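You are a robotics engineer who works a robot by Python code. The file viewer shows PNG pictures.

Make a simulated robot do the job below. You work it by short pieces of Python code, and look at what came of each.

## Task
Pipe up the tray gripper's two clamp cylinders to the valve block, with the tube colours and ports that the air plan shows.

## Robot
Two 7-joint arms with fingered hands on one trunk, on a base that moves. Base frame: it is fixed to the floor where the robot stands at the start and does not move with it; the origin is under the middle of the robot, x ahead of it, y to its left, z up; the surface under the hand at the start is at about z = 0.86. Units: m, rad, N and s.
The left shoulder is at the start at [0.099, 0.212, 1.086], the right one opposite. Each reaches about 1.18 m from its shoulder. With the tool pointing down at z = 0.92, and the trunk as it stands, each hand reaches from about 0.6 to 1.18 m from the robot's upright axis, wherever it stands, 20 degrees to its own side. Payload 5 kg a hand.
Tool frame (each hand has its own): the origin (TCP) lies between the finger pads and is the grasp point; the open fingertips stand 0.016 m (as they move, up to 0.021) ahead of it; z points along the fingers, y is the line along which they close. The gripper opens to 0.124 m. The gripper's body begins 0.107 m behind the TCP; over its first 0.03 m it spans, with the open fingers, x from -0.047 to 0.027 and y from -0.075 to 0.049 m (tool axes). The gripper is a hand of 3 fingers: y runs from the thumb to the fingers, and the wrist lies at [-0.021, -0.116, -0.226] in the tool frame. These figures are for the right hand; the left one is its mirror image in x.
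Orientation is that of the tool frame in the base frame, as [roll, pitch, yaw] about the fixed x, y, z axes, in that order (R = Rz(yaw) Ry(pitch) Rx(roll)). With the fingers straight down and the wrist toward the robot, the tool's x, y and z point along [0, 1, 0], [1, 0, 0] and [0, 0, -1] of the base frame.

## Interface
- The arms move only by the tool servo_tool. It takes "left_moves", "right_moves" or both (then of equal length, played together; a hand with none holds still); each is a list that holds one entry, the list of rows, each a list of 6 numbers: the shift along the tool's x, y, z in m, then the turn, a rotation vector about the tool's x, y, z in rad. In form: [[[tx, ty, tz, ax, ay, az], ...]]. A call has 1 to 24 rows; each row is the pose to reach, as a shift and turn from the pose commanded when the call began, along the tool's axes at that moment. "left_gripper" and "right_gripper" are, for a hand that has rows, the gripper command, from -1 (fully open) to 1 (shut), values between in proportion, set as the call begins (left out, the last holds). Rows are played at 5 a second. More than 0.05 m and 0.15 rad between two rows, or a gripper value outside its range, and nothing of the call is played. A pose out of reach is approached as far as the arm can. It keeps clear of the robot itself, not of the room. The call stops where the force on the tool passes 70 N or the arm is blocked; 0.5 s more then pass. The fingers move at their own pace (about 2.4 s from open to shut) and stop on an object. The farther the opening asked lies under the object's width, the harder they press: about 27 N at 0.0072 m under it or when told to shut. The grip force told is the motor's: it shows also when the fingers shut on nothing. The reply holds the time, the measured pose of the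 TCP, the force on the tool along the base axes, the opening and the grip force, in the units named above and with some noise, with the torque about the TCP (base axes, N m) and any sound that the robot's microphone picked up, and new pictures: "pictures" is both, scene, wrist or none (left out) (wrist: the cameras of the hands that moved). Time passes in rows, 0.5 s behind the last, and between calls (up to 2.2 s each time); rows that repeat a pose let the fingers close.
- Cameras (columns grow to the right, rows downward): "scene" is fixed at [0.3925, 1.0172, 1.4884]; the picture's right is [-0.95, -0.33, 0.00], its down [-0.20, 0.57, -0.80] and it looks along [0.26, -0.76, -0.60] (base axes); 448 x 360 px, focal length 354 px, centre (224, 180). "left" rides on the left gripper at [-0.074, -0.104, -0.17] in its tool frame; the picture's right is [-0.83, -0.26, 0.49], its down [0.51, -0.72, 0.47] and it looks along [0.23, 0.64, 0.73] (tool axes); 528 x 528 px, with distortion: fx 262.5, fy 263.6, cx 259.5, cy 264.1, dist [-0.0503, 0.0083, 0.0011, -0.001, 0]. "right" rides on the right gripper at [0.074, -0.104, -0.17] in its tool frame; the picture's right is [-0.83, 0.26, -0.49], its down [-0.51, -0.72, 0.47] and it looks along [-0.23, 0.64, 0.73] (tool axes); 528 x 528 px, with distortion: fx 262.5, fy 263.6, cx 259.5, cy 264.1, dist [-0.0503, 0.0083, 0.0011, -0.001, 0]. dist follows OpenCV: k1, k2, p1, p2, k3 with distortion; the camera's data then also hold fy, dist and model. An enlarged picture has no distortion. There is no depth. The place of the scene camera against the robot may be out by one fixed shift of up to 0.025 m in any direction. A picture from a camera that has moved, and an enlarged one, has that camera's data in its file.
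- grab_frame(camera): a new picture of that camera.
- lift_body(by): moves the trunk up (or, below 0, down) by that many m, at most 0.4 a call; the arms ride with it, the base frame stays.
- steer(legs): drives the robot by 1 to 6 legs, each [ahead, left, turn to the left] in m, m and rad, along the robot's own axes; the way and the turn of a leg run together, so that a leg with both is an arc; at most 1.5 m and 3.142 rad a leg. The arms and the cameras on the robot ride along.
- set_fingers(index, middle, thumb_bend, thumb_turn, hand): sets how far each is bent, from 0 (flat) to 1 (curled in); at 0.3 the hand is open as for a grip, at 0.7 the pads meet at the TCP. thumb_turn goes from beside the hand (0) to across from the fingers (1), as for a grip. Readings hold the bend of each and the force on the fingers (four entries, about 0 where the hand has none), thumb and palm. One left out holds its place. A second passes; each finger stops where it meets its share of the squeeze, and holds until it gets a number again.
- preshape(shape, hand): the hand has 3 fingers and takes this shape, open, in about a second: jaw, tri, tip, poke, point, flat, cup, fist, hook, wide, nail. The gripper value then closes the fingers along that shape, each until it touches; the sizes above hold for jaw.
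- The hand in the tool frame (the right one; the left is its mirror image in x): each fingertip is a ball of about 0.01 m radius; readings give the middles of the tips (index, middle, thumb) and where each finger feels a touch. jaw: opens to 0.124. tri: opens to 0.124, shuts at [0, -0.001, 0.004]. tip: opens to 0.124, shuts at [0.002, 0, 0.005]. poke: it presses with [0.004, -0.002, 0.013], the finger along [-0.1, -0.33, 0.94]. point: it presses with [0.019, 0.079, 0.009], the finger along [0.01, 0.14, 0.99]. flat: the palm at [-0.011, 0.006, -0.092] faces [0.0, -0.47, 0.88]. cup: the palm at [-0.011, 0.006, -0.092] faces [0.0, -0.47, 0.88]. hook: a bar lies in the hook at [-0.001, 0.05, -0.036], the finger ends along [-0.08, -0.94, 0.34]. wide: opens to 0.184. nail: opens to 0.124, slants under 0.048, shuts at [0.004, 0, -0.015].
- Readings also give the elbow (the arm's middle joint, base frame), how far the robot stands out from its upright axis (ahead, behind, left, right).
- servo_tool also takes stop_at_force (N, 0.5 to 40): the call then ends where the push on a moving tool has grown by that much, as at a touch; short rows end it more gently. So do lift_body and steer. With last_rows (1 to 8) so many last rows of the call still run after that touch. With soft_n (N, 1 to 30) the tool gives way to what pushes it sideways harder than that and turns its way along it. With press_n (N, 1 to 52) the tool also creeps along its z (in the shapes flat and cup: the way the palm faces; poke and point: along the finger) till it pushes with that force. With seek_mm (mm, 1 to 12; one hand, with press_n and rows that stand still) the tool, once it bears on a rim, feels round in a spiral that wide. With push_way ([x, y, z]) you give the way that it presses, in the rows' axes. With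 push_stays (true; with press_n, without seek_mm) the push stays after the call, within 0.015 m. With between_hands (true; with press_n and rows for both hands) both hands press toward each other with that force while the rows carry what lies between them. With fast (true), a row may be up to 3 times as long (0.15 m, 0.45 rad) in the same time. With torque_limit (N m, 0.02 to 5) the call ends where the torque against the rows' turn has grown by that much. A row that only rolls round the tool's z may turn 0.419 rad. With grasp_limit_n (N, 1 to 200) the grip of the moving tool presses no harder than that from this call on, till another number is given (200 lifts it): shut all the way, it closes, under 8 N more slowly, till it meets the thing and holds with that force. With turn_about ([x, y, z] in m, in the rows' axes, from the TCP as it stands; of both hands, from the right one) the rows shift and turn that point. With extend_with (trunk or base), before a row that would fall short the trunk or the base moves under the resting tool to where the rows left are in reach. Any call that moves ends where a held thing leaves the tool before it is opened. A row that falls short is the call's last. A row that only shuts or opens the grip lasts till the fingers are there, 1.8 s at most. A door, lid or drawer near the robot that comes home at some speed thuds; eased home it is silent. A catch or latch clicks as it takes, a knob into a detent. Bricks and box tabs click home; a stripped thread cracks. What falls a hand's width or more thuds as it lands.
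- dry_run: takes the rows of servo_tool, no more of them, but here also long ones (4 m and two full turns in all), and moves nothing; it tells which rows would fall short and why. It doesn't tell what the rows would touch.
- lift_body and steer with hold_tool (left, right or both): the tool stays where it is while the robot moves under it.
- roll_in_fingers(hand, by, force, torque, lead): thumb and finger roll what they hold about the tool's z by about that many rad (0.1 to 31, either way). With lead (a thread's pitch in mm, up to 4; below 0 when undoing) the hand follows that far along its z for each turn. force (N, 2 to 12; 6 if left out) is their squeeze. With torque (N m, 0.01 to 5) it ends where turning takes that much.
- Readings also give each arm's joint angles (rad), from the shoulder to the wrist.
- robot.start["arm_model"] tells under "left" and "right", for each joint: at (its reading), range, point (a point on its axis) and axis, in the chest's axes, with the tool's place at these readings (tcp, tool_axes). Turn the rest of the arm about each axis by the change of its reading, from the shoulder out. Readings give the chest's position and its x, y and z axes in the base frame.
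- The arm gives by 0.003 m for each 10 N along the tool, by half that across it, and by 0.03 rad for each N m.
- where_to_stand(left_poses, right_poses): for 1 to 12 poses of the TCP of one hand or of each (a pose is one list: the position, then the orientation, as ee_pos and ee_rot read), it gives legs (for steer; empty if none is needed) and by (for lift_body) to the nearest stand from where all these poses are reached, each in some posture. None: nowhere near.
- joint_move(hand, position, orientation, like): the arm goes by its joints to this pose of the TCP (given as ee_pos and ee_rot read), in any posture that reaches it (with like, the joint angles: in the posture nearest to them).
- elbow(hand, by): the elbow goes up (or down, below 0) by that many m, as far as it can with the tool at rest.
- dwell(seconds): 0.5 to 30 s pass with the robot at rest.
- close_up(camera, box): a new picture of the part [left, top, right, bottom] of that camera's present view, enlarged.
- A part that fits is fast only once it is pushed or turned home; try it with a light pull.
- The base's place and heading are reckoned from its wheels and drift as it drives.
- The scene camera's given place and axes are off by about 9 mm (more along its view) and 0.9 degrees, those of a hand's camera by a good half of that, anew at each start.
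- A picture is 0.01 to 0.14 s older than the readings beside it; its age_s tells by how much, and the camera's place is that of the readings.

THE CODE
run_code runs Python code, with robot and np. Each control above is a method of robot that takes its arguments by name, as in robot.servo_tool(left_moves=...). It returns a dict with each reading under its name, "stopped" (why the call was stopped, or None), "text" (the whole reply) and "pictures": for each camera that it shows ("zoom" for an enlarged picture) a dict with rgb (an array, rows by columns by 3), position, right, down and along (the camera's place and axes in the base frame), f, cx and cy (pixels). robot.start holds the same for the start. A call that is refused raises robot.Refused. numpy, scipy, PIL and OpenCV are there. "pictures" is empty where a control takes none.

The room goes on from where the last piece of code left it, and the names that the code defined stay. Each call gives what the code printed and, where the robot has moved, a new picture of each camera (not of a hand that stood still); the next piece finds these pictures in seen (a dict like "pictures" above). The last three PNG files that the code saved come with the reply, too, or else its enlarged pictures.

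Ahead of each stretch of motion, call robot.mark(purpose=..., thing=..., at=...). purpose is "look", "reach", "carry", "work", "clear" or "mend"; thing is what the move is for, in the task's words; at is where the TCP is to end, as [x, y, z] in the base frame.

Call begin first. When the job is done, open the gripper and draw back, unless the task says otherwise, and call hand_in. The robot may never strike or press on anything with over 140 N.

Request:
begin()

```text
The code runs in /workdir/runs/start0.
time_s: 0.0
left_ee_pos: [0.4794, 0.435, 1.1382]
left_ee_rot: [-3.14, 0.001, 1.571]
left_ft_force: [0.0, 0.3, 0.3]
left_ft_torque: [0.0, 0.02, -0.02]
left_grip_width: 0.1236
left_gripper_force: 0.0
left_shape: jaw
left_bend: [0.3, 0.3, 0.3, 0.97]
left_finger forces: [0.0, 0.1, 0.1, 0.1, 0.1, 0.1]
left_fingertips: [[-0.0093, 0.0711, 0.0046], [0.0158, 0.071, 0.0048], [-0.0004, -0.0715, 0.0016]]
left_joint angles: [0.691, 1.484, 0.787, 2.271, 1.644, -1.77, 0.651]
left_elbow: [0.1246, 0.6904, 1.0701]
right_ee_pos: [0.7261, -0.031, 1.1912]
right_ee_rot: [3.141, 0.0, 1.568]
right_ft_force: [0.2, 0.5, 0.1]
right_ft_torque: [0.03, -0.01, -0.02]
right_grip_width: 0.1237
right_gripper_force: 0.1
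right_shape: jaw
right_bend: [0.3, 0.3, 0.3, 0.97]
right_finger forces: [0.0, 0.0, 0.0, 0.1, 0.1, 0.0]
right_fingertips: [[0.0089, 0.0707, 0.0039], [-0.0159, 0.0722, 0.0046], [-0.0004, -0.072, 0.0022]]
right_joint angles: [2.286, 0.452, -0.922, 1.798, 1.121, -2.011, 1.077]
right_elbow: [0.5373, -0.3921, 1.1431]
trunk travel left (down, up): [-0.275, 0.288]
robot x, y, heading: [-0.001, 0.0001, 0.0]
stands out: [0.822, 0.297, 0.774, 0.485]
chest position: [0.0828, 0.0011, 1.0981]
chest axes: [[0.8074, 0.0, -0.59], [0.0, 1.0, 0.0], [0.59, 0.0, 0.8074]]
at 0 s; pictures: scene, right, left
```

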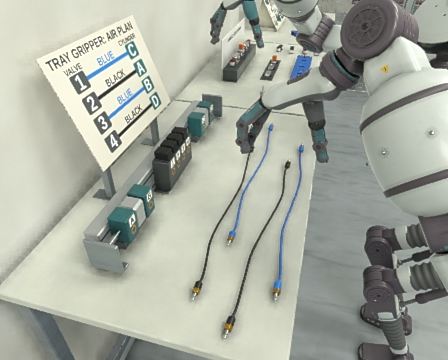

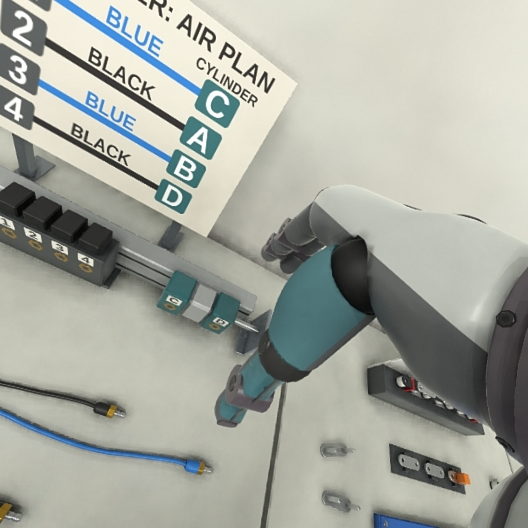

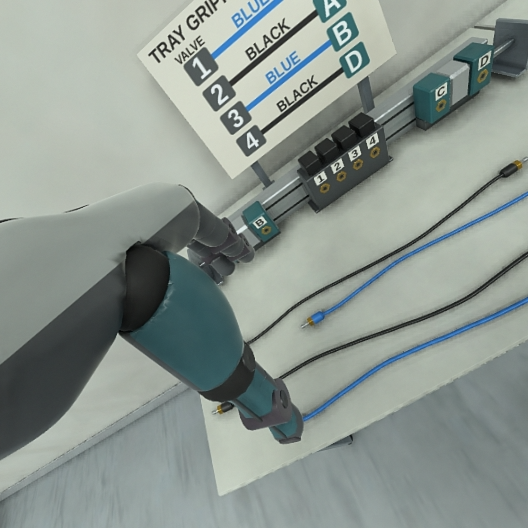

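```python
import json
s=robot.start
for k,v in s.items():
    if k=='pictures':
        for c,p in v.items(): print(c,{a:(b if a!='rgb' else b.shape) for a,b in p.items()})
    elif k!='text': print(k,v)
from PIL import Image
def sv(p,name,sc=1):
    im=Image.fromarray(np.asarray(p['rgb']).astype(np.uint8))
    if sc!=1: im=im.resize((int(im.width*sc),int(im.height*sc)),Image.LANCZOS)
    im.save(name)
z=robot.close_up(camera='scene',box=[20,0,200,180]); sv(z['pictures']['zoom'],'a.png'); print({a:(b if a!='rgb' else b.shape) for a,b in z['pictures']['zoom'].items()})
z=robot.close_up(camera='scene',box=[70,80,270,280]); sv(z['pictures']['zoom'],'b.png')
z=robot.close_up(camera='scene',box=[150,120,370,350]); sv(z['pictures']['zoom'],'c.png')
```

```text
stopped None
time_s 0.0
left_ee_pos [0.4794, 0.435, 1.1382]
left_ee_rot [-3.14, 0.001, 1.571]
left_ft_force [0.0, 0.3, 0.3]
left_ft_torque [0.0, 0.02, -0.02]
left_grip_width 0.1236
left_gripper_force 0.0
left_shape jaw
left_bend [0.3, 0.3, 0.3, 0.97]
left_finger forces [0.0, 0.1, 0.1, 0.1, 0.1, 0.1]
left_fingertips [[-0.0093, 0.0711, 0.0046], [0.0158, 0.071, 0.0048], [-0.0004, -0.0715, 0.0016]]
left_joint angles [0.691, 1.484, 0.787, 2.271, 1.644, -1.77, 0.651]
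left_elbow [0.1246, 0.6904, 1.0701]
right_ee_pos [0.7261, -0.031, 1.1912]
right_ee_rot [3.141, 0.0, 1.568]
right_ft_force [0.2, 0.5, 0.1]
right_ft_torque [0.03, -0.01, -0.02]
right_grip_width 0.1237
right_gripper_force 0.1
right_shape jaw
right_bend [0.3, 0.3, 0.3, 0.97]
right_finger forces [0.0, 0.0, 0.0, 0.1, 0.1, 0.0]
right_fingertips [[0.0089, 0.0707, 0.0039], [-0.0159, 0.0722, 0.0046], [-0.0004, -0.072, 0.0022]]
right_joint angles [2.286, 0.452, -0.922, 1.798, 1.121, -2.011, 1.077]
right_elbow [0.5373, -0.3921, 1.1431]
trunk travel left (down, up) [-0.275, 0.288]
robot x, y, heading [-0.001, 0.0001, 0.0]
stands out [0.822, 0.297, 0.774, 0.485]
chest position [0.0828, 0.0011, 1.0981]
chest axes [[0.8074, 0.0, -0.59], [0.0, 1.0, 0.0], [0.59, 0.0, 0.8074]]
scene {'position': array([0.3925, 1.0172, 1.4884]), 'right': array([-0.9453, -0.3261,  0.    ]), 'down': array([-0.1957,  0.5672, -0.8   ]), 'along': array([ 0.2609, -0.7563, -0.6   ]), 'f': 354.0, 'cx': 224.0, 'cy': 180.0, 'age_s': 0.03, 'rgb': (360, 448, 3)}
right {'position': array([0.6215, 0.0427, 1.3606]), 'right': array([ 0.2616, -0.8305,  0.4918]), 'down': array([-0.7234, -0.506 , -0.4697]), 'along': array([ 0.639 , -0.2329, -0.7331]), 'f': 262.5, 'cx': 259.5, 'cy': 264.1, 'fy': 263.6, 'dist': array([-0.0503,  0.0083,  0.0011, -0.001 ,  0.    ]), 'model': 'radial', 'age_s': 0.033, 'rgb': (528, 528, 3)}
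left {'position': array([0.3739, 0.3619, 1.3071]), 'right': array([-0.2612, -0.83  , -0.4927]), 'down': array([-0.7222,  0.5067, -0.4709]), 'along': array([ 0.6405,  0.2329, -0.7318]), 'f': 262.5, 'cx': 259.5, 'cy': 264.1, 'fy': 263.6, 'dist': array([-0.0503,  0.0083,  0.0011, -0.001 ,  0.    ]), 'model': 'radial', 'age_s': 0.029, 'rgb': (528, 528, 3)}
arm_model {'left': {'at': [0.69132, 1.48266, 0.78645, 2.27102, 1.64358, -1.77011, 0.65136], 'range': [[-1.15192, 2.96706], [-0.40143, 2.56563], [-2.56563, 2.56563], [0.03491, 2.51327], [-2.86234, 2.86234], [-2.00713, 2.00713], [-3.00197, 3.00197]], 'point': [[0.02, 0.1279, 0.0], [0.02, 0.2117, 0.0], [0.028, 0.3547, -0.0097], [0.0502, 0.6905, 0.0033], [0.0591, 0.6353, 0.1379], [0.07, 0.4568, 0.3792], [0.1226, 0.4568, 0.3632]], 'axis': [[0.0, -1.0, 0.0], [0.7704, 0.0, 0.6375], [-0.0561, -0.9961, 0.0678], [0.9939, -0.0621, -0.0909], [-0.0363, 0.5943, -0.8034], [-0.1759, -0.7952, -0.5803], [-0.9571, 0.0003, 0.2898]], 'slides': [False, False, False, False, False, False, False], 'tcp': [0.2965, 0.4354, 0.2654], 'tool_axes': [[0.0003, 1.0, 0.0], [0.8074, -0.0002, 0.59], [0.59, -0.0001, -0.8074]]}, 'right': {'at': [2.28551, 0.45187, -0.92241, 1.79717, 1.1205, -2.0101, 1.07704], 'range': [[-1.15192, 2.96706], [-0.40143, 2.56563], [-2.56563, 2.56563], [0.03491, 2.51327], [-2.86234, 2.86234], [-2.00713, 2.00713], [-3.00197, 3.00197]], 'point': [[0.02, -0.128, 0.0], [0.02, -0.2117, 0.0], [0.1175, -0.2744, 0.0846], [0.3402, -0.3949, 0.3067], [0.3231, -0.2918, 0.4083], [0.2384, -0.0526, 0.5688], [0.291, -0.0526, 0.5528]], 'axis': [[0.0, -1.0, 0.0], [0.6555, 0.0, -0.7552], [0.6794, -0.4367, 0.5896], [-0.7216, -0.5433, 0.4291], [-0.2821, 0.7968, 0.5344], [0.2551, -0.4747, 0.8424], [0.957, -0.0004, -0.29]], 'slides': [False, False, False,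 False, False, False, False], 'tcp': [0.4649, -0.0313, 0.455], 'tool_axes': [[0.0006, 1.0, 0.0007], [0.8076, -0.0009, 0.5898], [0.5898, 0.0002, -0.8076]]}}
{'position': array([0.3925, 1.0172, 1.4884]), 'right': array([-0.9453, -0.3261,  0.    ]), 'down': array([-0.1957,  0.5672, -0.8   ]), 'along': array([ 0.2609, -0.7563, -0.6   ]), 'f': 708.0, 'cx': 448.0, 'cy': 360.0, 'age_s': 0.03, 'rgb': (360, 448, 3)}
at 0 s; pictures: a.png, b.png, c.png
```

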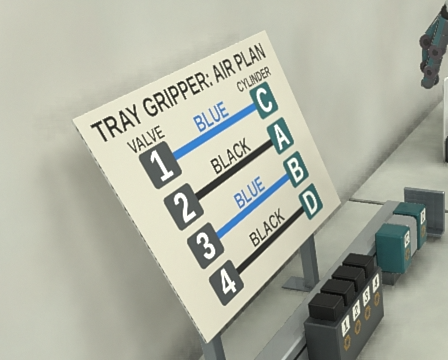

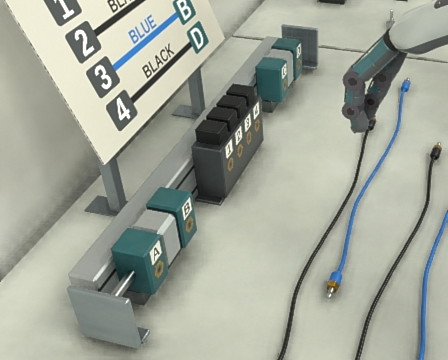

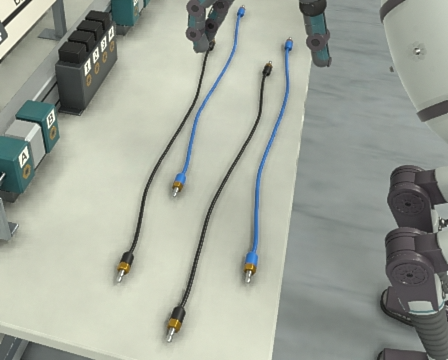

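```python
def info(p): return {a:(b if a!='rgb' else b.shape) for a,b in p.items()}
Z={}
def zoom(cam,box,name):
    z=robot.close_up(camera=cam,box=[int(b) for b in box]); p=z['pictures']['zoom']; Z[name]=p; sv(p,name+'.png'); return p
p=zoom('left',[290,95,410,215],'l1'); print(info(p))
p=zoom('left',[400,20,528,148],'l2'); print(info(p))
p=zoom('left',[220,180,350,340],'l3'); print(info(p))
```

```text
{'position': array([0.3739, 0.3619, 1.3071]), 'right': array([-0.2612, -0.83  , -0.4927]), 'down': array([-0.7222,  0.5067, -0.4709]), 'along': array([ 0.6405,  0.2329, -0.7318]), 'f': 1099.1, 'cx': -128.0, 'cy': 733.5, 'age_s': 0.029, 'rgb': (528, 528, 3)}
{'position': array([0.3739, 0.3619, 1.3071]), 'right': array([-0.2612, -0.83  , -0.4927]), 'down': array([-0.7222,  0.5067, -0.4709]), 'along': array([ 0.6405,  0.2329, -0.7318]), 'f': 944.8, 'cx': -519.6, 'cy': 952.2, 'age_s': 0.029, 'rgb': (528, 528, 3)}
{'position': array([0.3739, 0.3619, 1.3071]), 'right': array([-0.2612, -0.83  , -0.4927]), 'down': array([-0.7222,  0.5067, -0.4709]), 'along': array([ 0.6405,  0.2329, -0.7318]), 'f': 859.9, 'cx': 178.7, 'cy': 278.1, 'age_s': 0.029, 'rgb': (528, 528, 3)}
at 0 s; pictures: l1.png, l2.png, l3.png
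```

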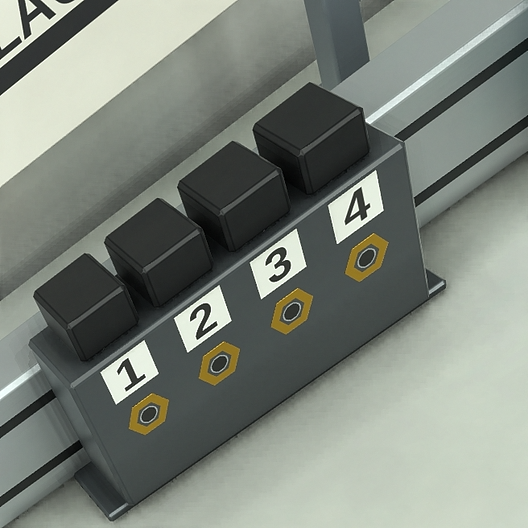

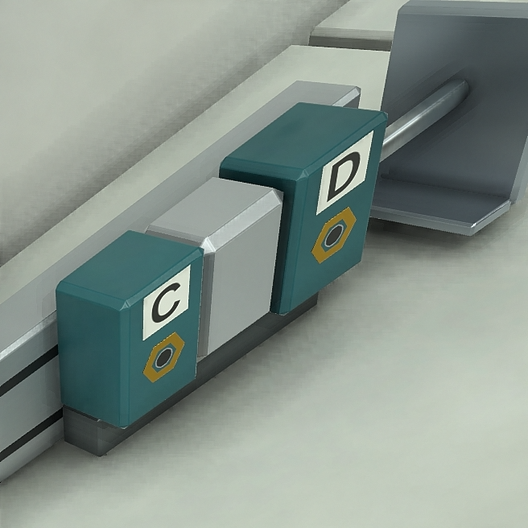

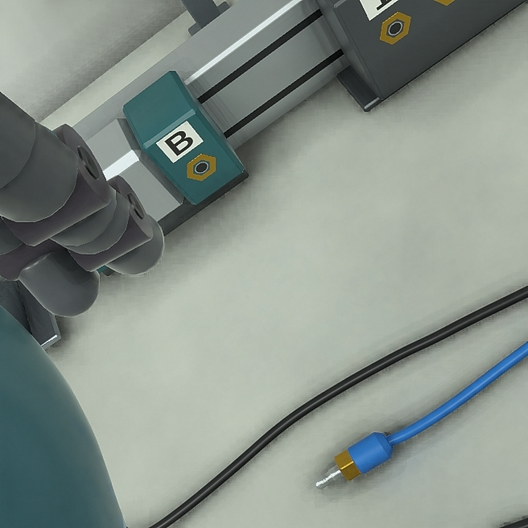

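```python
p=zoom('right',[0,170,130,300],'r1'); print(info(p))
p=zoom('right',[145,250,275,380],'r2'); print(info(p))
p=zoom('right',[80,370,230,520],'r3'); print(info(p))
```

```text
{'position': array([0.6215, 0.0427, 1.3606]), 'right': array([ 0.2616, -0.8305,  0.4918]), 'down': array([-0.7234, -0.506 , -0.4697]), 'along': array([ 0.639 , -0.2329, -0.7331]), 'f': 981.5, 'cx': 1017.6, 'cy': 379.2, 'age_s': 0.033, 'rgb': (528, 528, 3)}
{'position': array([0.6215, 0.0427, 1.3606]), 'right': array([ 0.2616, -0.8305,  0.4918]), 'down': array([-0.7234, -0.506 , -0.4697]), 'along': array([ 0.639 , -0.2329, -0.7331]), 'f': 1049.7, 'cx': 465.3, 'cy': 57.8, 'age_s': 0.033, 'rgb': (528, 528, 3)}
{'position': array([0.6215, 0.0427, 1.3606]), 'right': array([ 0.2616, -0.8305,  0.4918]), 'down': array([-0.7234, -0.506 , -0.4697]), 'along': array([ 0.639 , -0.2329, -0.7331]), 'f': 850.4, 'cx': 618.9, 'cy': -344.3, 'age_s': 0.033, 'rgb': (528, 528, 3)}
at 0 s; pictures: r1.png, r2.png, r3.png
```

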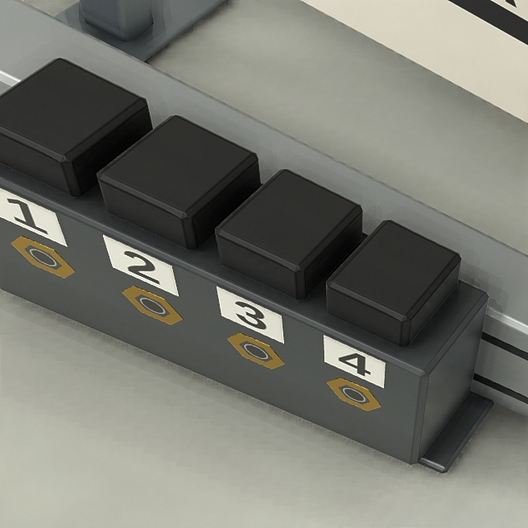

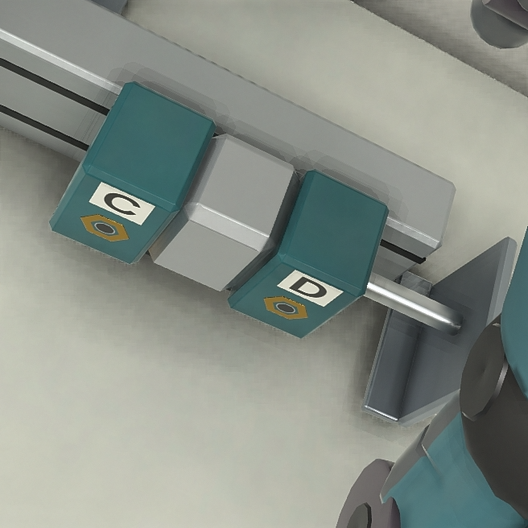

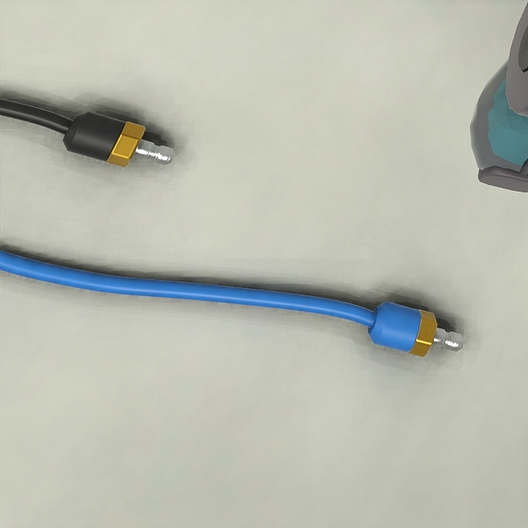

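```python
import cv2
from scipy.spatial.transform import Rotation as Rot
from scipy.optimize import least_squares
def ray(p,u,v):
    if 'dist' in p and p.get('dist') is not None:
        K=np.array([[p['f'],0,p['cx']],[0,p.get('fy',p['f']),p['cy']],[0,0,1]])
        x,y=cv2.undistortPoints(np.array([[[u,v]]],float),K,np.array(p['dist']))[0,0]
    else:
        x=(u-p['cx'])/p['f']; y=(v-p['cy'])/p['f']
    d=np.array(p['right'])*x+np.array(p['down'])*y+np.array(p['along'])
    return np.array(p['position']),d/np.linalg.norm(d)
def proj(p,X):
    d=np.array(X)-p['position']; z=d@p['along']; x=d@p['right']/z; y=d@p['down']/z
    if 'dist' in p and p.get('dist') is not None:
        k1,k2,p1,p2,k3=p['dist']; r2=x*x+y*y; f=1+k1*r2+k2*r2*r2
        x,y=x*f+2*p1*x*y+p2*(r2+2*x*x), y*f+p1*(r2+2*y*y)+2*p2*x*y
        return np.array([p['cx']+p['f']*x,p['cy']+p.get('fy',p['f'])*y])
    return np.array([p['cx']+p['f']*x,p['cy']+p['f']*y])
def tri(*rays):
    A=np.zeros((3,3));b=np.zeros(3)
    for o,d in rays:
        M=np.eye(3)-np.outer(d,d);A+=M;b+=M@o
    X=np.linalg.solve(A,b)
    return X,[float(np.linalg.norm(np.cross(X-o,d))) for o,d in rays]
def onz(r,z):
    o,d=r; return o+d*(z-o[2])/d[2]
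np.set_printoptions(precision=4,suppress=True)
for n,a,b in [('1',('l1',149,414),('r1',43,258)),('2',('l1',219,363),('r1',152,305)),('3',('l1',292,311),('r1',257,351)),('4',('l1',367,258),('r1',354,395)),('C',('l2',164,357),('r2',104,228)),('D',('l2',334,236),('r2',286,308))]:
    print(n,tri(ray(Z[a[0]],*a[1:]),ray(Z[b[0]],*b[1:])))
p=zoom('left',[468,130,528,200],'l4')
p=zoom('left',[190,380,260,450],'l5')
p=zoom('right',[0,470,58,528],'r4')
```

```text
1 (array([0.8017, 0.2941, 0.9144]), [0.0005826651969521484, 0.0005826651969521323])
2 (array([0.8038, 0.2544, 0.9159]), [0.000360321542057028, 0.0003603215420571167])
3 (array([0.806 , 0.2144, 0.9166]), [0.00019941624539127187, 0.00019941624539130285])
4 (array([0.8074, 0.175 , 0.9178]), [5.296285224905504e-05, 5.2962852249038985e-05])
C (array([0.8138, 0.0293, 0.9235]), [0.0006193826081443103, 0.0006193826081442391])
D (array([ 0.8181, -0.0571,  0.9254]), [0.0011343401281961331, 0.0011343401281963224])
at 0 s; pictures: l4.png, l5.png, r4.png
```

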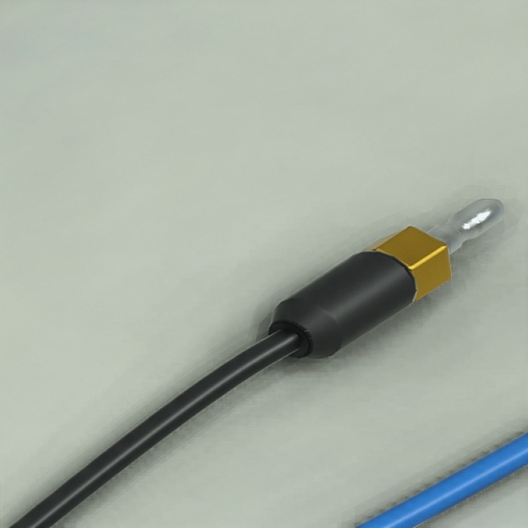

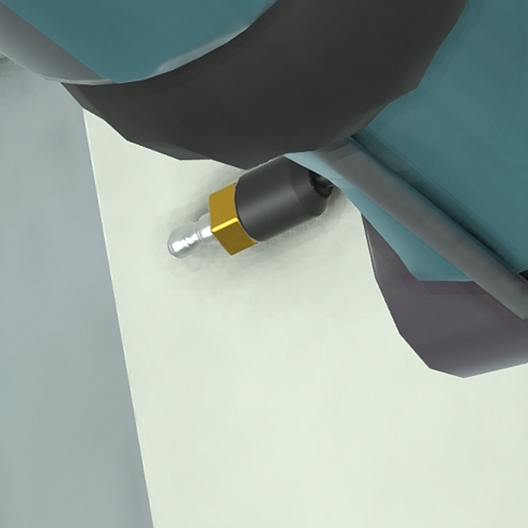

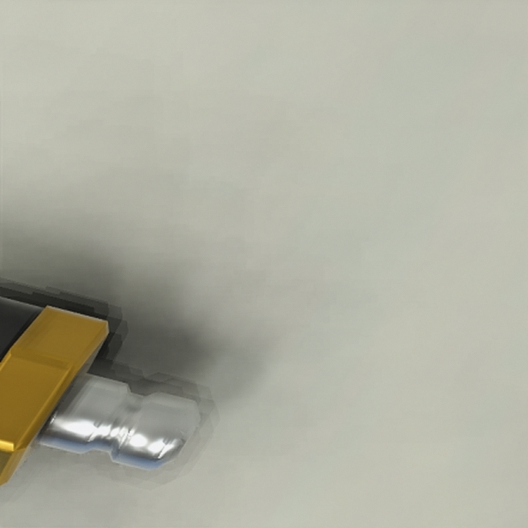

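```python
p=zoom('scene',[180,270,300,345],'s1')
p=zoom('scene',[230,110,320,180],'s2')
p=zoom('scene',[95,180,175,250],'s3')
```

```text
at 0 s; pictures: s1.png, s2.png, s3.png
```

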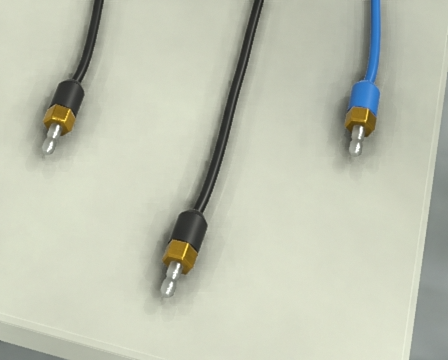

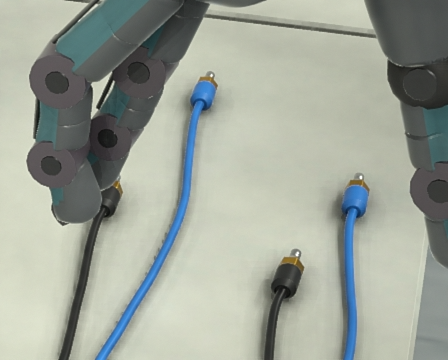

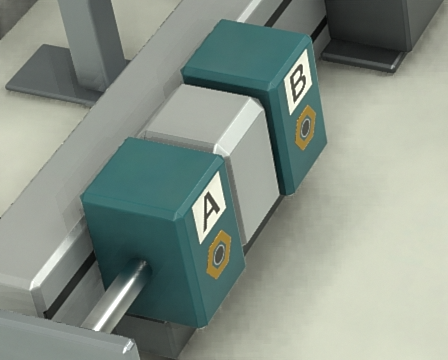

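```python
p=zoom('scene',[145,120,220,195],'s4')
p=zoom('scene',[200,210,270,270],'s5')
p=zoom('left',[290,295,350,355],'l6')
for k in ['s1','s2','s3','s4','s5']: print(k,Z[k]['f'],Z[k]['cx'],Z[k]['cy'])
```

```text
s1 1321.6 164.3 -296.0
s2 1762.2 -29.9 354.2
s3 1820.6 681.7 0.0
s4 1699.2 423.2 288.0
s5 2124.0 158.0 -180.0
at 0 s; pictures: s4.png, s5.png, l6.png
```

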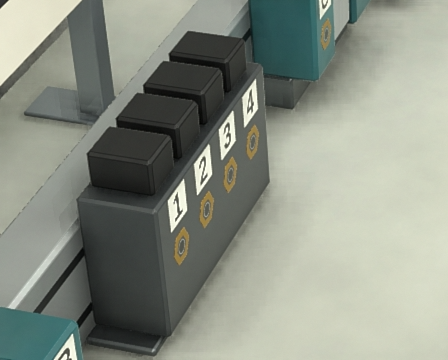

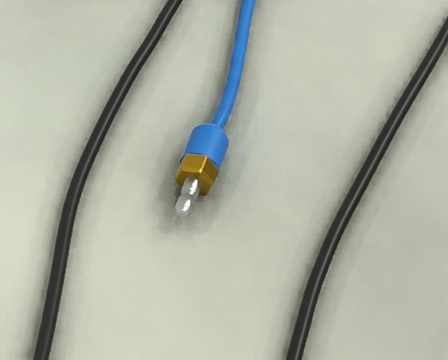

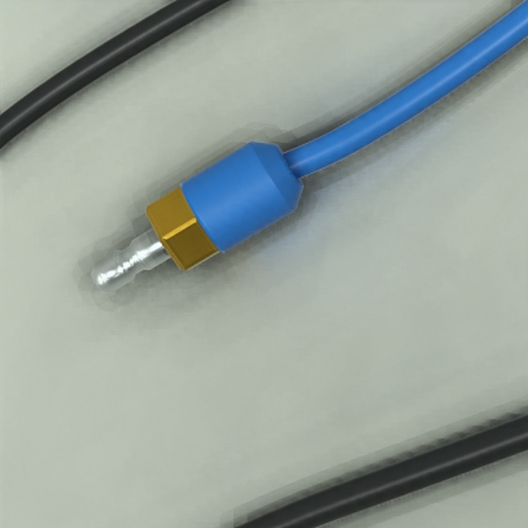

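```python
S=robot.start['pictures']
for k in S: Z['0'+k]=S[k]
def show(n,*obs,z=0.869):
    rs=[ray(Z[a],u,v) for a,u,v in obs]
    print(n,[onz(r,z) for r in rs], tri(*rs) if len(rs)>1 else '')
show('K1 left tip',('s1',48,151))
show('K1 left rear',('s1',77,81))
show('K2 left tip',('s1',168,293),('l5',170,247))
show('K2 left rear',('s1',198,213),('l5',327,183))
show('B2 left tip',('s1',355,153))
show('B2 left rear',('s1',369,84))
show('B1 left tip',('s5',182,213),('l6',96,282))
show('B1 left rear',('s5',215,127),('l6',293,165))
show('K1 right tip',('l4',499,205),('r3',173,154))
show('K1 right rear',('l4',293,340),('r3',68,127))
show('B1 right tip',('s2',211,73),('r3',463,342))
show('B1 right rear',('s2',199,106),('r3',372,320))
show('K2 right tip',('s2',297,251),('r4',192,440))
show('K2 right rear',('s2',282,291))
show('B2 right tip',('s2',360,175))
show('B2 right rear',('s2',352,211))
show('A',('s3',219,256),z=0.915)
show('B',('s3',305,128),('l3',202,167),z=0.915)
show('1',('s4',181,246),('l1',149,414),z=0.915)
show('4',('s4',252,142),('l1',367,258),z=0.915)
show('C',('s4',326,34),('l2',164,357),z=0.915)
# top view rectification
def topview(p,z=0.865,xr=(0.35,1.0),yr=(-0.3,0.8),res=0.001):
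    xs=np.arange(xr[1],xr[0],-res); ys=np.arange(yr[1],yr[0],-res)
    X,Y=np.meshgrid(xs,ys,indexing='ij'); P=np.stack([X,Y,np.full_like(X,z)],-1)-p['position']
    zz=P@p['along']; x=P@p['right']/zz; y=P@p['down']/zz
    if p.get('dist') is not None:
        k1,k2,p1,p2,k3=p['dist']; r2=x*x+y*y; f=1+k1*r2+k2*r2*r2
        x,y=x*f+2*p1*x*y+p2*(r2+2*x*x), y*f+p1*(r2+2*y*y)+2*p2*x*y
    u=p['cx']+p['f']*x; v=p['cy']+p.get('fy',p['f'])*y
    return cv2.remap(np.asarray(p['rgb']).astype(np.uint8),u.astype(np.float32),v.astype(np.float32),cv2.INTER_CUBIC)
for k in S: Image.fromarray(topview(S[k])).save('top_'+k+'.png')
```

```text
K1 left tip [array([0.5902, 0.636 , 0.869 ])] 
K1 left rear [array([0.5926, 0.5887, 0.869 ])] 
K2 left tip [array([0.5033, 0.6906, 0.869 ]), array([0.5056, 0.687 , 0.869 ])] (array([0.505 , 0.6889, 0.8664]), [0.0012785211339250086, 0.0012785211339248377])
K2 left rear [array([0.5026, 0.6447, 0.869 ]), array([0.5033, 0.6381, 0.869 ])] (array([0.5042, 0.6414, 0.8638]), [0.0006562095531990259, 0.0006562095531989457])
B2 left tip [array([0.4337, 0.5833, 0.869 ])] 
B2 left rear [array([0.4359, 0.5368, 0.869 ])] 
B1 left tip [array([0.5697, 0.4748, 0.869 ]), array([0.5754, 0.4678, 0.869 ])] (array([0.5743, 0.4691, 0.8642]), [0.003108646498679397, 0.0031086464986795534])
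B1 left rear [array([0.5719, 0.426 , 0.869 ]), array([0.5783, 0.4201, 0.869 ])] (array([0.5763, 0.4208, 0.8655]), [0.0033158259745149515, 0.0033158259745149914])
K1 right tip [array([ 0.6487, -0.003 ,  0.869 ]), array([0.6518, 0.0062, 0.869 ])] (array([0.6482, 0.0043, 0.8749]), [0.003979363913712403, 0.00397936391371257])
K1 right rear [array([0.6441, 0.0449, 0.869 ]), array([0.6472, 0.0519, 0.869 ])] (array([0.6443, 0.0498, 0.8731]), [0.0033532294947644886, 0.0033532294947644786])
B1 right tip [array([ 0.6061, -0.1517,  0.869 ]), array([ 0.6245, -0.1572,  0.869 ])] (array([ 0.6165, -0.1623,  0.8617]), [0.008291397572117486, 0.008291397572117528])
B1 right rear [array([ 0.6031, -0.0995,  0.869 ]), array([ 0.6207, -0.1104,  0.869 ])] (array([ 0.6135, -0.1154,  0.8587]), [0.007344878142756687, 0.007344878142756417])
K2 right tip [array([0.5011, 0.0654, 0.869 ]), array([0.5175, 0.0568, 0.869 ])] (array([0.5089, 0.0555, 0.8602]), [0.006772552490531135, 0.006772552490531248])
K2 right rear [array([0.5016, 0.1126, 0.869 ])] 
B2 right tip [array([ 0.4781, -0.0411,  0.869 ])] 
B2 right rear [array([0.4758, 0.0064, 0.869 ])] 
A [array([0.7737, 0.5394, 0.915 ])] 
B [array([0.7793, 0.4502, 0.915 ]), array([0.7903, 0.445 , 0.915 ])] (array([0.7849, 0.4455, 0.9142]), [0.004373892299789371, 0.004373892299789198])
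1 [array([0.7883, 0.3019, 0.915 ]), array([0.8017, 0.2945, 0.915 ])] (array([0.7939, 0.2965, 0.9154]), [0.005151949248330854, 0.005151949248330795])
4 [array([0.795 , 0.1838, 0.915 ]), array([0.8106, 0.1736, 0.915 ])] (array([0.8006, 0.1779, 0.9165]), [0.005820437458537597, 0.005820437458537731])
C [array([0.8034, 0.0356, 0.915 ]), array([0.8229, 0.0217, 0.915 ])] (array([0.8074, 0.0326, 0.9199]), [0.0068423891691503326, 0.006842389169150151])
at 0 s; pictures: top_scene.png, top_right.png, top_left.png
```

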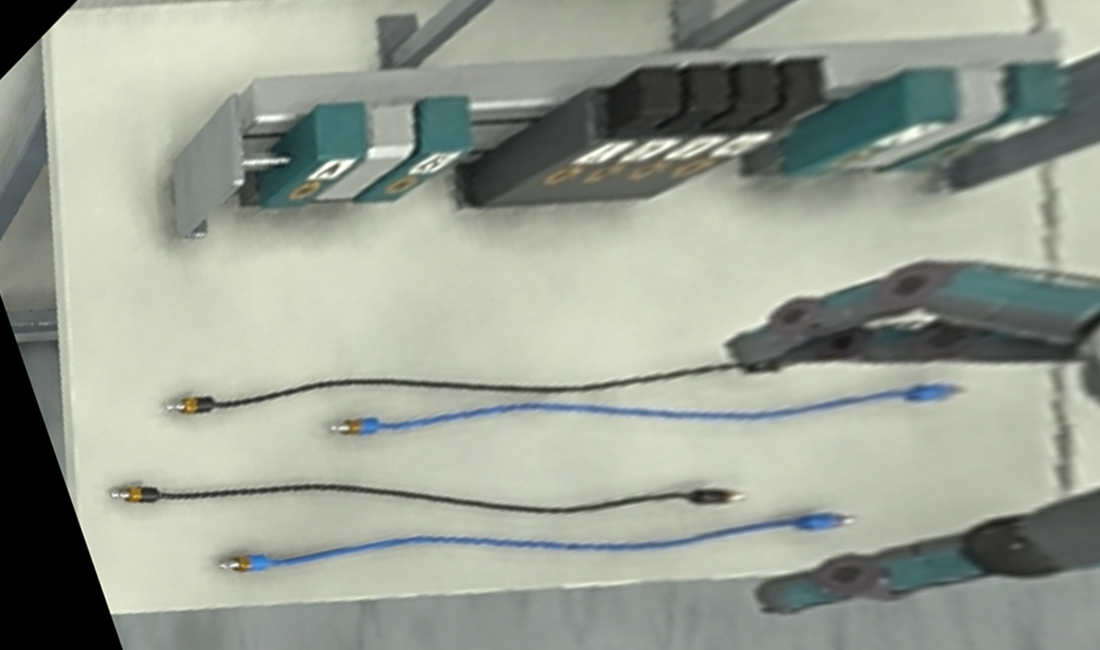

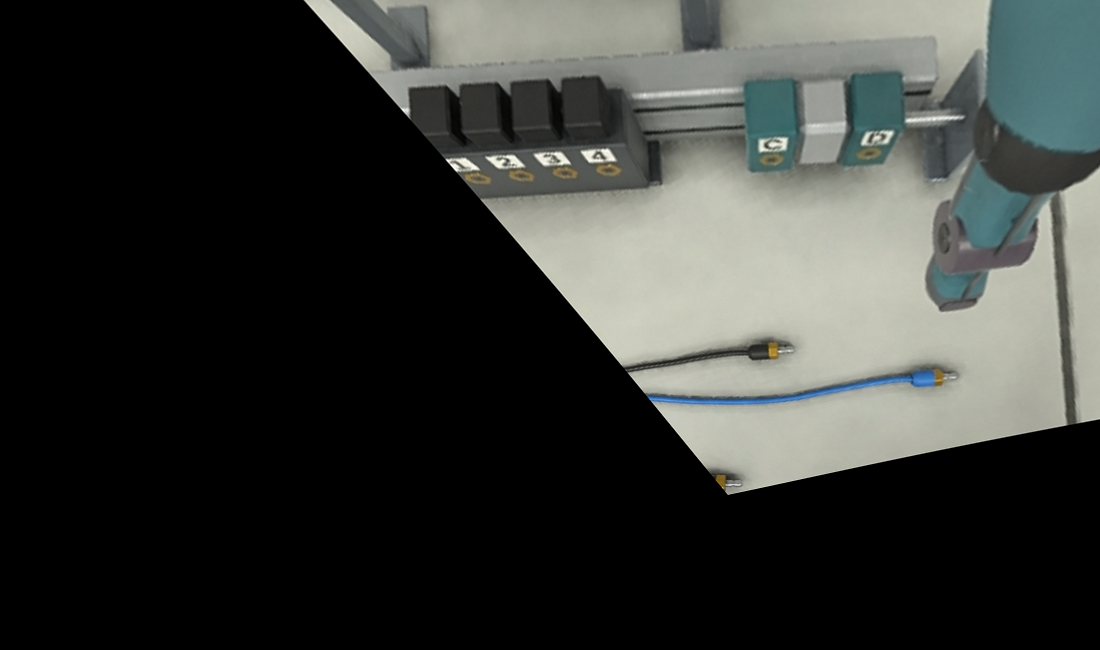

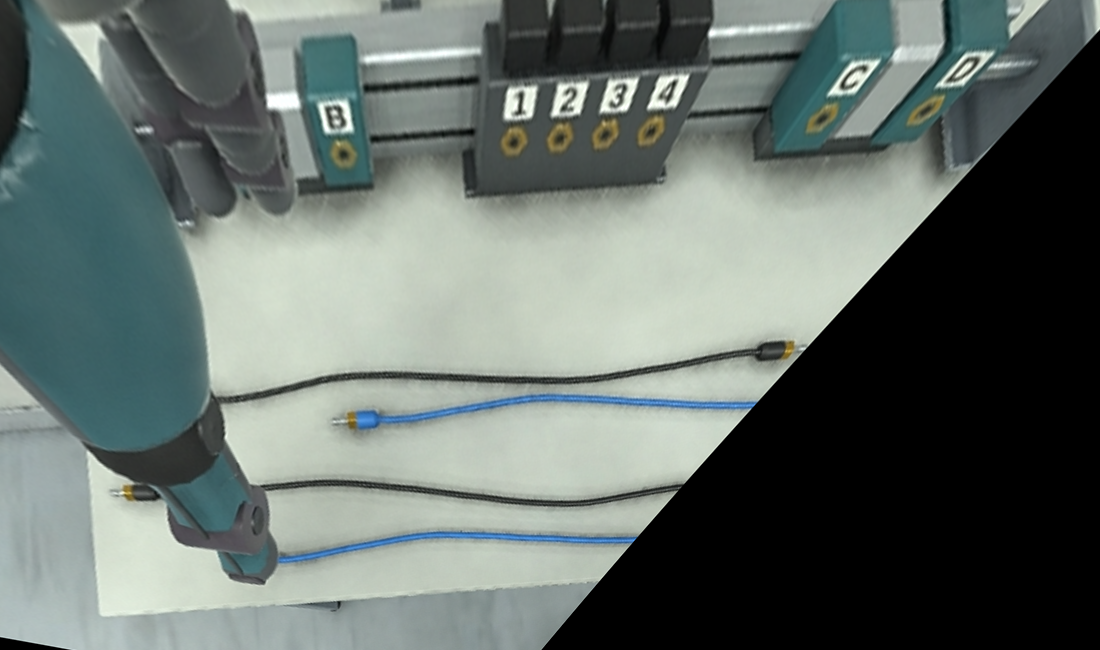

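```python
UP=np.array([0,0,1.])
def grip_R(hand,yaw,th):
    p=np.array([np.cos(yaw),np.sin(yaw),0]); z=np.sin(th)*p-np.cos(th)*UP
    x=np.cos(th)*p+np.sin(th)*UP
    if hand=='right': x=-x
    return np.column_stack([x,np.cross(z,x),z])
def rpy(R): return Rot.from_matrix(R).as_euler('xyz')
def Rm(e): return Rot.from_euler('xyz',e).as_matrix()
AM=robot.start['arm_model']
def fk(hand,q,full=False):
    m=AM[hand]; R=np.eye(3); t=np.zeros(3); pts=[];axs=[]
    for i in range(7):
        a=np.array(m['axis'][i]); a/=np.linalg.norm(a); c=np.array(m['point'][i])
        pts.append(R@c+t); axs.append(R@a)
        Ri=Rot.from_rotvec(a*(q[i]-m['at'][i])).as_matrix()
        t=t+R@(c-Ri@c); R=R@Ri
    P=R@np.array(m['tcp'])+t; Rt=R@np.array(m['tool_axes']).T
    return (P,Rt,np.array(pts),np.array(axs)) if full else (P,Rt)
CH=np.array(s['chest position']); CA=np.array(s['chest axes']).T
for h in ['left','right']:
    P,Rt=fk(h,s[h+'_joint angles']); print(CH+CA@P,rpy(CA@Rt),s[h+'_ee_pos'])
plugs={'K1':((0.594,0.603),(0.648,0.034)),'B1':((0.577,0.435),(0.618,-0.125)),'K2':((0.505,0.654),(0.512,0.092)),'B2':((0.437,0.55),(0.485,-0.012))}
ports={'A':(0.783,0.534),'B':(0.789,0.446),'1':(0.80,0.295),'2':(0.802,0.255),'3':(0.804,0.215),'4':(0.806,0.175),'C':(0.814,0.029),'D':(0.818,-0.057)}
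th=np.radians(35); psi=np.radians(3)
def pose(P,R): return [float(v) for v in list(P)+list(rpy(R))]
L=[pose((*plugs[k][0],0.875),grip_R('left',np.pi/2+psi,th)) for k in plugs]+[pose((ports[k][0]-0.02,ports[k][1],0.918),grip_R('left',psi,th)) for k in 'AB14']
Rr=[pose((*plugs[k][1],0.875),grip_R('right',-np.pi/2+psi,th)) for k in plugs]+[pose((ports[k][0]-0.02,ports[k][1],0.918),grip_R('right',psi,th)) for k in '23CD']
r=robot.where_to_stand(left_poses=L,right_poses=Rr); print(r['text'])
r=robot.where_to_stand(left_poses=L[4:],right_poses=Rr[4:]); print(r['text'])
```

```text
[0.4787 0.4364 1.1378] [ 3.1415 -0.0011  1.5701] [0.4794, 0.435, 1.1382]
[ 0.7261 -0.0303  1.1915] [3.1416 0.0003 1.5703] [0.7261, -0.031, 1.1912]
legs: [[0.0, -0.075, 0.0]]
by: 0.0
legs: []
by: 0.0
at 0 s; pictures: scene
```

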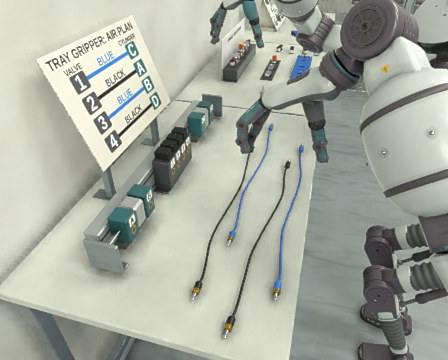

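```python
def ik(hand,P,R,q0,ch=CH,ca=CA,wq=0.02,iters=60):
    m=AM[hand]; lo,hi=np.array(m['range']).T; mid=(lo+hi)/2; half=(hi-lo)/2
    Pc=ca.T@(np.array(P)-ch); Rc=ca.T@R; q=np.array(q0,float)
    for it in range(iters):
        p,Rt,pts,axs=fk(hand,q,True)
        e=np.r_[Pc-p,0.3*Rot.from_matrix(Rc@Rt.T).as_rotvec()]
        J=np.vstack([np.cross(axs,p-pts).T,0.3*axs.T])
        Jp=J.T@np.linalg.inv(J@J.T+1e-4*np.eye(6))
        u=(q-mid)/half; g=-wq*8*u**7/half
        dq=Jp@e+(np.eye(7)-np.linalg.pinv(J)@J)@g*(1 if it<iters-8 else 0)
        dq*=min(1,0.3/max(1e-9,np.abs(dq).max())); q=np.clip(q+dq,lo,hi)
    p,Rt,pts,axs=fk(hand,q,True)
    err=np.linalg.norm(np.r_[Pc-p,0.3*Rot.from_matrix(Rc@Rt.T).as_rotvec()])
    return q,err,np.min(np.minimum(q-lo,hi-q)),ch+ca@pts[3]
import time
t0=time.time()
for dx,dy,dz in [(0,0,0),(-0.1,0.2,0),(-0.2,0.2,0),(-0.1,0.2,0.1),(0,0.2,0.1)]:
    print('stand',dx,dy,dz)
    for h,PP in [('left',L),('right',Rr)]:
        out=[]
        for p in PP:
            q,err,mg,el=ik(h,p[:3],Rm(p[3:]),s[h+'_joint angles'],ch=CH+[dx,dy,dz],iters=40)
            out.append('%.3f/%.2f/%.2f'%(err,mg,el[2]))
        print(' ',h,out)
print(time.time()-t0)
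```

```text
stand 0 0 0
  left ['0.000/0.29/0.98', '0.000/0.07/1.25', '0.000/0.20/0.86', '0.047/0.00/0.87', '0.000/0.68/0.95', '0.000/0.50/1.18', '0.000/0.56/1.21', '0.000/0.36/1.24']
  right ['0.000/0.20/1.23', '0.000/0.15/1.19', '0.000/0.21/1.29', '0.000/0.12/1.30', '0.000/0.63/1.02', '0.000/0.71/1.01', '0.000/0.63/0.99', '0.000/0.62/0.98']
stand -0.1 0.2 0
  left ['0.000/0.33/1.28', '0.000/0.13/1.25', '0.000/0.15/1.25', '0.035/0.00/1.30', '0.000/0.48/1.18', '0.000/0.38/1.19', '0.000/0.16/1.21', '0.009/0.00/1.18']
  right ['0.000/0.19/1.09', '0.000/0.28/1.04', '0.000/0.16/1.21', '0.000/0.06/1.14', '0.000/0.90/1.00', '0.000/0.90/0.99', '0.000/0.92/0.98', '0.000/0.89/0.98']
stand -0.2 0.2 0
  left ['0.000/0.27/1.26', '0.000/0.09/1.22', '0.000/0.39/1.27', '0.000/0.18/1.29', '0.000/0.31/1.15', '0.000/0.23/1.16', '0.000/0.04/1.16', '0.113/0.00/1.13']
  right ['0.000/0.29/1.07', '0.000/0.38/1.04', '0.000/0.16/1.14', '0.000/0.15/1.09', '0.000/0.76/1.01', '0.000/0.82/1.00', '0.000/0.89/0.99', '0.000/0.83/0.99']
stand -0.1 0.2 0.1
  left ['0.000/0.34/1.33', '0.000/0.12/1.28', '0.000/0.18/1.32', '0.009/0.00/1.33', '0.000/0.48/1.24', '0.000/0.37/1.25', '0.067/0.00/1.38', '0.063/0.00/1.28']
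  right ['0.000/0.22/1.12', '0.000/0.36/1.09', '0.000/0.12/1.21', '0.000/0.07/1.14', '0.000/0.92/1.06', '0.000/0.91/1.06', '0.000/0.93/1.05', '0.000/0.99/1.05']
stand 0 0.2 0.1
  left ['0.000/0.13/1.33', '0.000/0.10/1.29', '0.018/0.00/1.09', '0.121/0.00/1.00', '0.000/0.62/1.26', '0.000/0.48/1.29', '0.000/0.12/1.36', '0.000/0.02/1.29']
  right ['0.000/0.12/1.14', '0.000/0.14/1.10', '0.000/0.05/1.29', '0.059/0.00/1.21', '0.000/0.63/1.06', '0.000/0.61/1.05', '0.000/0.63/1.06', '0.000/0.69/1.07']
4.424560785293579
at 0 s; pictures: none, as the robot has not moved
```

```python
off=np.array([-0.15,0.2,0])
for h,PP in [('left',L),('right',Rr)]:
  for seed in ['left','right']:
    print(h,'seed',seed)
    for p in PP:
        q,err,mg,el=ik(h,p[:3],Rm(p[3:]),s[seed+'_joint angles'],ch=CH+off,iters=60)
        print('  ',np.round(q,2),'%.3f %.2f'%(err,mg),el)
```

```text
left seed left
   [-0.28  2.22  0.7   2.05  0.89 -1.31  1.07] 0.000 0.35 [0.2081 0.7804 1.2533]
   [-0.53  2.43  1.05  2.08  0.96 -1.61  1.24] 0.000 0.14 [0.3069 0.7019 1.2222]
   [-0.01  2.06  0.43  2.25  0.82 -1.3   1.08] 0.000 0.26 [0.1183 0.8273 1.2586]
   [-0.11  2.2   0.58  2.45  0.89 -1.5   1.33] 0.000 0.06 [0.1718 0.789  1.2837]
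   [-0.63  2.16  1.17  1.46  2.27 -0.71 -1.57] 0.000 0.41 [0.2309 0.7936 1.1615]
   [-0.64  2.25  1.18  1.52  2.15 -0.63 -1.37] 0.000 0.32 [0.2644 0.7643 1.1706]
   [-0.69  2.45  1.25  1.53  1.88 -0.57 -1.  ] 0.000 0.12 [0.3296 0.6915 1.1735]
   [-0.8   2.57  1.41  1.47  1.61 -0.64 -0.74] 0.049 0.00 [0.366  0.6435 1.1407]
left seed right
   [ 2.02  1.09 -1.39  2.05  0.65 -1.67  0.72] 0.000 0.34 [0.197  0.8217 1.0478]
   [ 2.31  0.79 -1.73  2.08  0.81 -1.8   1.07] 0.000 0.20 [0.3089 0.7282 1.1201]
   [ 1.9   1.31 -1.28  2.25  0.66 -1.65  0.71] 0.000 0.27 [0.1007 0.8665 1.0507]
   [ 2.15  1.19 -1.55  2.45  0.72 -1.87  0.98] 0.000 0.06 [0.1612 0.8429 1.0757]
   [ 1.8   0.93 -0.89  1.46  1.67 -1.12 -1.35] 0.000 0.89 [0.243  0.7787 0.9874]
   [ 1.85  0.84 -0.96  1.52  1.57 -1.07 -1.2 ] 0.000 0.94 [0.2746 0.7508 0.9869]
   [ 1.92  0.66 -1.08  1.53  1.4  -1.02 -0.96] 0.000 0.98 [0.3367 0.6793 0.9928]
   [ 1.98  0.48 -1.16  1.47  1.29 -0.99 -0.8 ] 0.000 0.88 [0.3813 0.6032 1.0029]
right seed left
   [-0.69  2.54  1.22  1.89  0.89 -1.6   1.07] 0.000 0.03 [ 0.3523 -0.2535  1.1783]
   [-0.41  2.3   0.87  2.03  0.88 -1.35  1.05] 0.000 0.27 [ 0.2525 -0.3502  1.237 ]
   [-0.68  2.57  1.26  2.19  0.97 -1.82  1.34] 0.018 0.00 [ 0.3573 -0.2424  1.1846]
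   [-0.46  2.41  1.    2.34  0.95 -1.65  1.34] 0.000 0.16 [ 0.2908 -0.3082  1.2436]
   [-0.82  2.57  1.44  1.44  1.72 -0.66 -0.91] 0.078 0.00 [ 0.3671 -0.2412  1.1324]
   [-0.79  2.57  1.4   1.45  1.81 -0.64 -1.  ] 0.030 0.00 [ 0.3657 -0.2414  1.1431]
   [-0.73  2.37  1.29  1.42  2.17 -0.69 -1.43] 0.000 0.20 [ 0.3099 -0.3192  1.1545]
   [-0.73  2.29  1.29  1.35  2.28 -0.77 -1.62] 0.000 0.28 [ 0.2844 -0.348   1.148 ]
right seed right
   [ 2.24  0.64 -1.65  1.89  0.76 -1.74  0.94] 0.000 0.27 [ 0.3539 -0.2674  1.1002]
   [ 2.07  0.97 -1.44  2.03  0.65 -1.67  0.72] 0.000 0.34 [ 0.247  -0.3848  1.0505]
   [ 2.5   0.53 -1.92  2.18  0.99 -1.79  1.36] 0.000 0.21 [ 0.3624 -0.2252  1.2009]
   [ 2.39  0.82 -1.82  2.34  0.84 -1.84  1.19] 0.000 0.17 [ 0.2948 -0.3381  1.1437]
   [ 1.98  0.44 -1.15  1.43  1.37 -1.   -0.93] 0.000 0.84 [ 0.3884 -0.1831  1.0007]
   [ 1.96  0.49 -1.13  1.45  1.4  -1.01 -0.98] 0.000 0.89 [ 0.3767 -0.2086  0.997 ]
   [ 1.88  0.71 -0.99  1.42  1.59 -1.09 -1.27] 0.000 0.91 [ 0.3186 -0.2995  0.9859]
   [ 1.86  0.78 -0.92  1.35  1.67 -1.15 -1.42] 0.000 0.86 [ 0.2955 -0.3265  0.9852]
at 0 s; pictures: none, as the robot has not moved
```

```python
PORT={k:np.array([*v,0.917]) for k,v in ports.items()}
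OBS=[]   # dicts: cam, epoch, name, C (3x3 nominal axes), o, xy
def camR(p): 
    M=np.column_stack([p['right'],p['down'],p['along']]); U,_,Vt=np.linalg.svd(M); return U@Vt
def brass(rgb):
    hsv=cv2.cvtColor(np.asarray(rgb).astype(np.uint8),cv2.COLOR_RGB2HSV)
    return ((hsv[...,0]>=12)&(hsv[...,0]<=32)&(hsv[...,1]>110)&(hsv[...,2]>50)).astype(np.uint8)
def zoom_at(cam,full,X,half=44):
    u,v=proj(full,X); H,W=full['rgb'].shape[:2]
    if not(4<u<W-4 and 4<v<H-4): return None
    hw=half*(W/H if cam=='scene' else 1)
    l=int(round(min(max(u-hw,0),W-2*hw))); t=int(round(min(max(v-half,0),H-2*half)))
    return robot.close_up(camera=cam,box=[l,t,l+int(2*hw),t+int(2*half)])['pictures']['zoom']
def find_hex(p,uv):
    m=brass(p['rgb']); m=cv2.morphologyEx(m,cv2.MORPH_CLOSE,np.ones((5,5),np.uint8))
    cs,_=cv2.findContours(m,cv2.RETR_EXTERNAL,cv2.CHAIN_APPROX_NONE); best=None
    for c in cs:
        h=cv2.convexHull(c); M=cv2.moments(h)
        if M['m00']<150: continue
        ce=np.array([M['m10'],M['m01']])/M['m00']; d=np.linalg.norm(ce-uv)
        if best is None or d<best[0]: best=(d,ce,h,M['m00'])
    return best
def sheet(tiles,name,cols=4):
    if not tiles: return
    while len(tiles)%cols: tiles.append(np.zeros_like(tiles[0]))
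    Image.fromarray(np.vstack([np.hstack(tiles[i:i+cols]) for i in range(0,len(tiles),cols)])).save(name)
def tile(p,uv,label,r=70,draw=None):
    im=np.ascontiguousarray(np.asarray(p['rgb']).astype(np.uint8)).copy()
    big=cv2.warpAffine(im,np.array([[2,0,2*(r-uv[0])],[0,2,2*(r-uv[1])]],float),(4*r,4*r),flags=cv2.INTER_CUBIC)
    if draw is not None: cv2.polylines(big,[((draw.reshape(-1,2)-uv+r)*2).astype(np.int32)],True,(255,0,255),1)
    cv2.drawMarker(big,(2*r,2*r),(255,0,0),cv2.MARKER_CROSS,10,1)
    cv2.putText(big,label,(4,16),cv2.FONT_HERSHEY_SIMPLEX,0.55,(255,255,0),2); return big
def corrected(cam,p): return p
def look_ports(cam,names,tag,epoch,full=None):
    full=full or robot.grab_frame(camera=cam)['pictures'][cam]; Z[tag+cam]=full; tiles=[];new=[]
    for n in names:
        p=zoom_at(cam,corrected(cam,full),PORT[n],half=30 if cam=='scene' else 44)
        if p is None: continue
        uv=proj(corrected(cam,p),PORT[n]); b=find_hex(p,uv)
        if b is None or b[0]>70: tiles.append(tile(p,uv,tag+cam+n+' none')); continue
        ce=b[1]
        new.append(dict(cam=cam,tag=tag,epoch=epoch,name=n,C=camR(p),o=np.array(p['position']),xy=np.array([(ce[0]+0.5-p['cx'])/p['f'],(ce[1]+0.5-p['cy'])/p['f']])))
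        tiles.append(tile(p,ce,tag+' '+cam+' '+n+' %.0f'%b[0],draw=b[2]))
    sheet(tiles,'ports_'+cam+'.png'); return new
n1=look_ports('left','B1234CD','v0',0); n2=look_ports('right','1234CD','v0',0); n3=look_ports('scene','AB1234CD','v0',0)
```

```text
at 0 s; pictures: ports_left.png, ports_right.png, ports_scene.png
```

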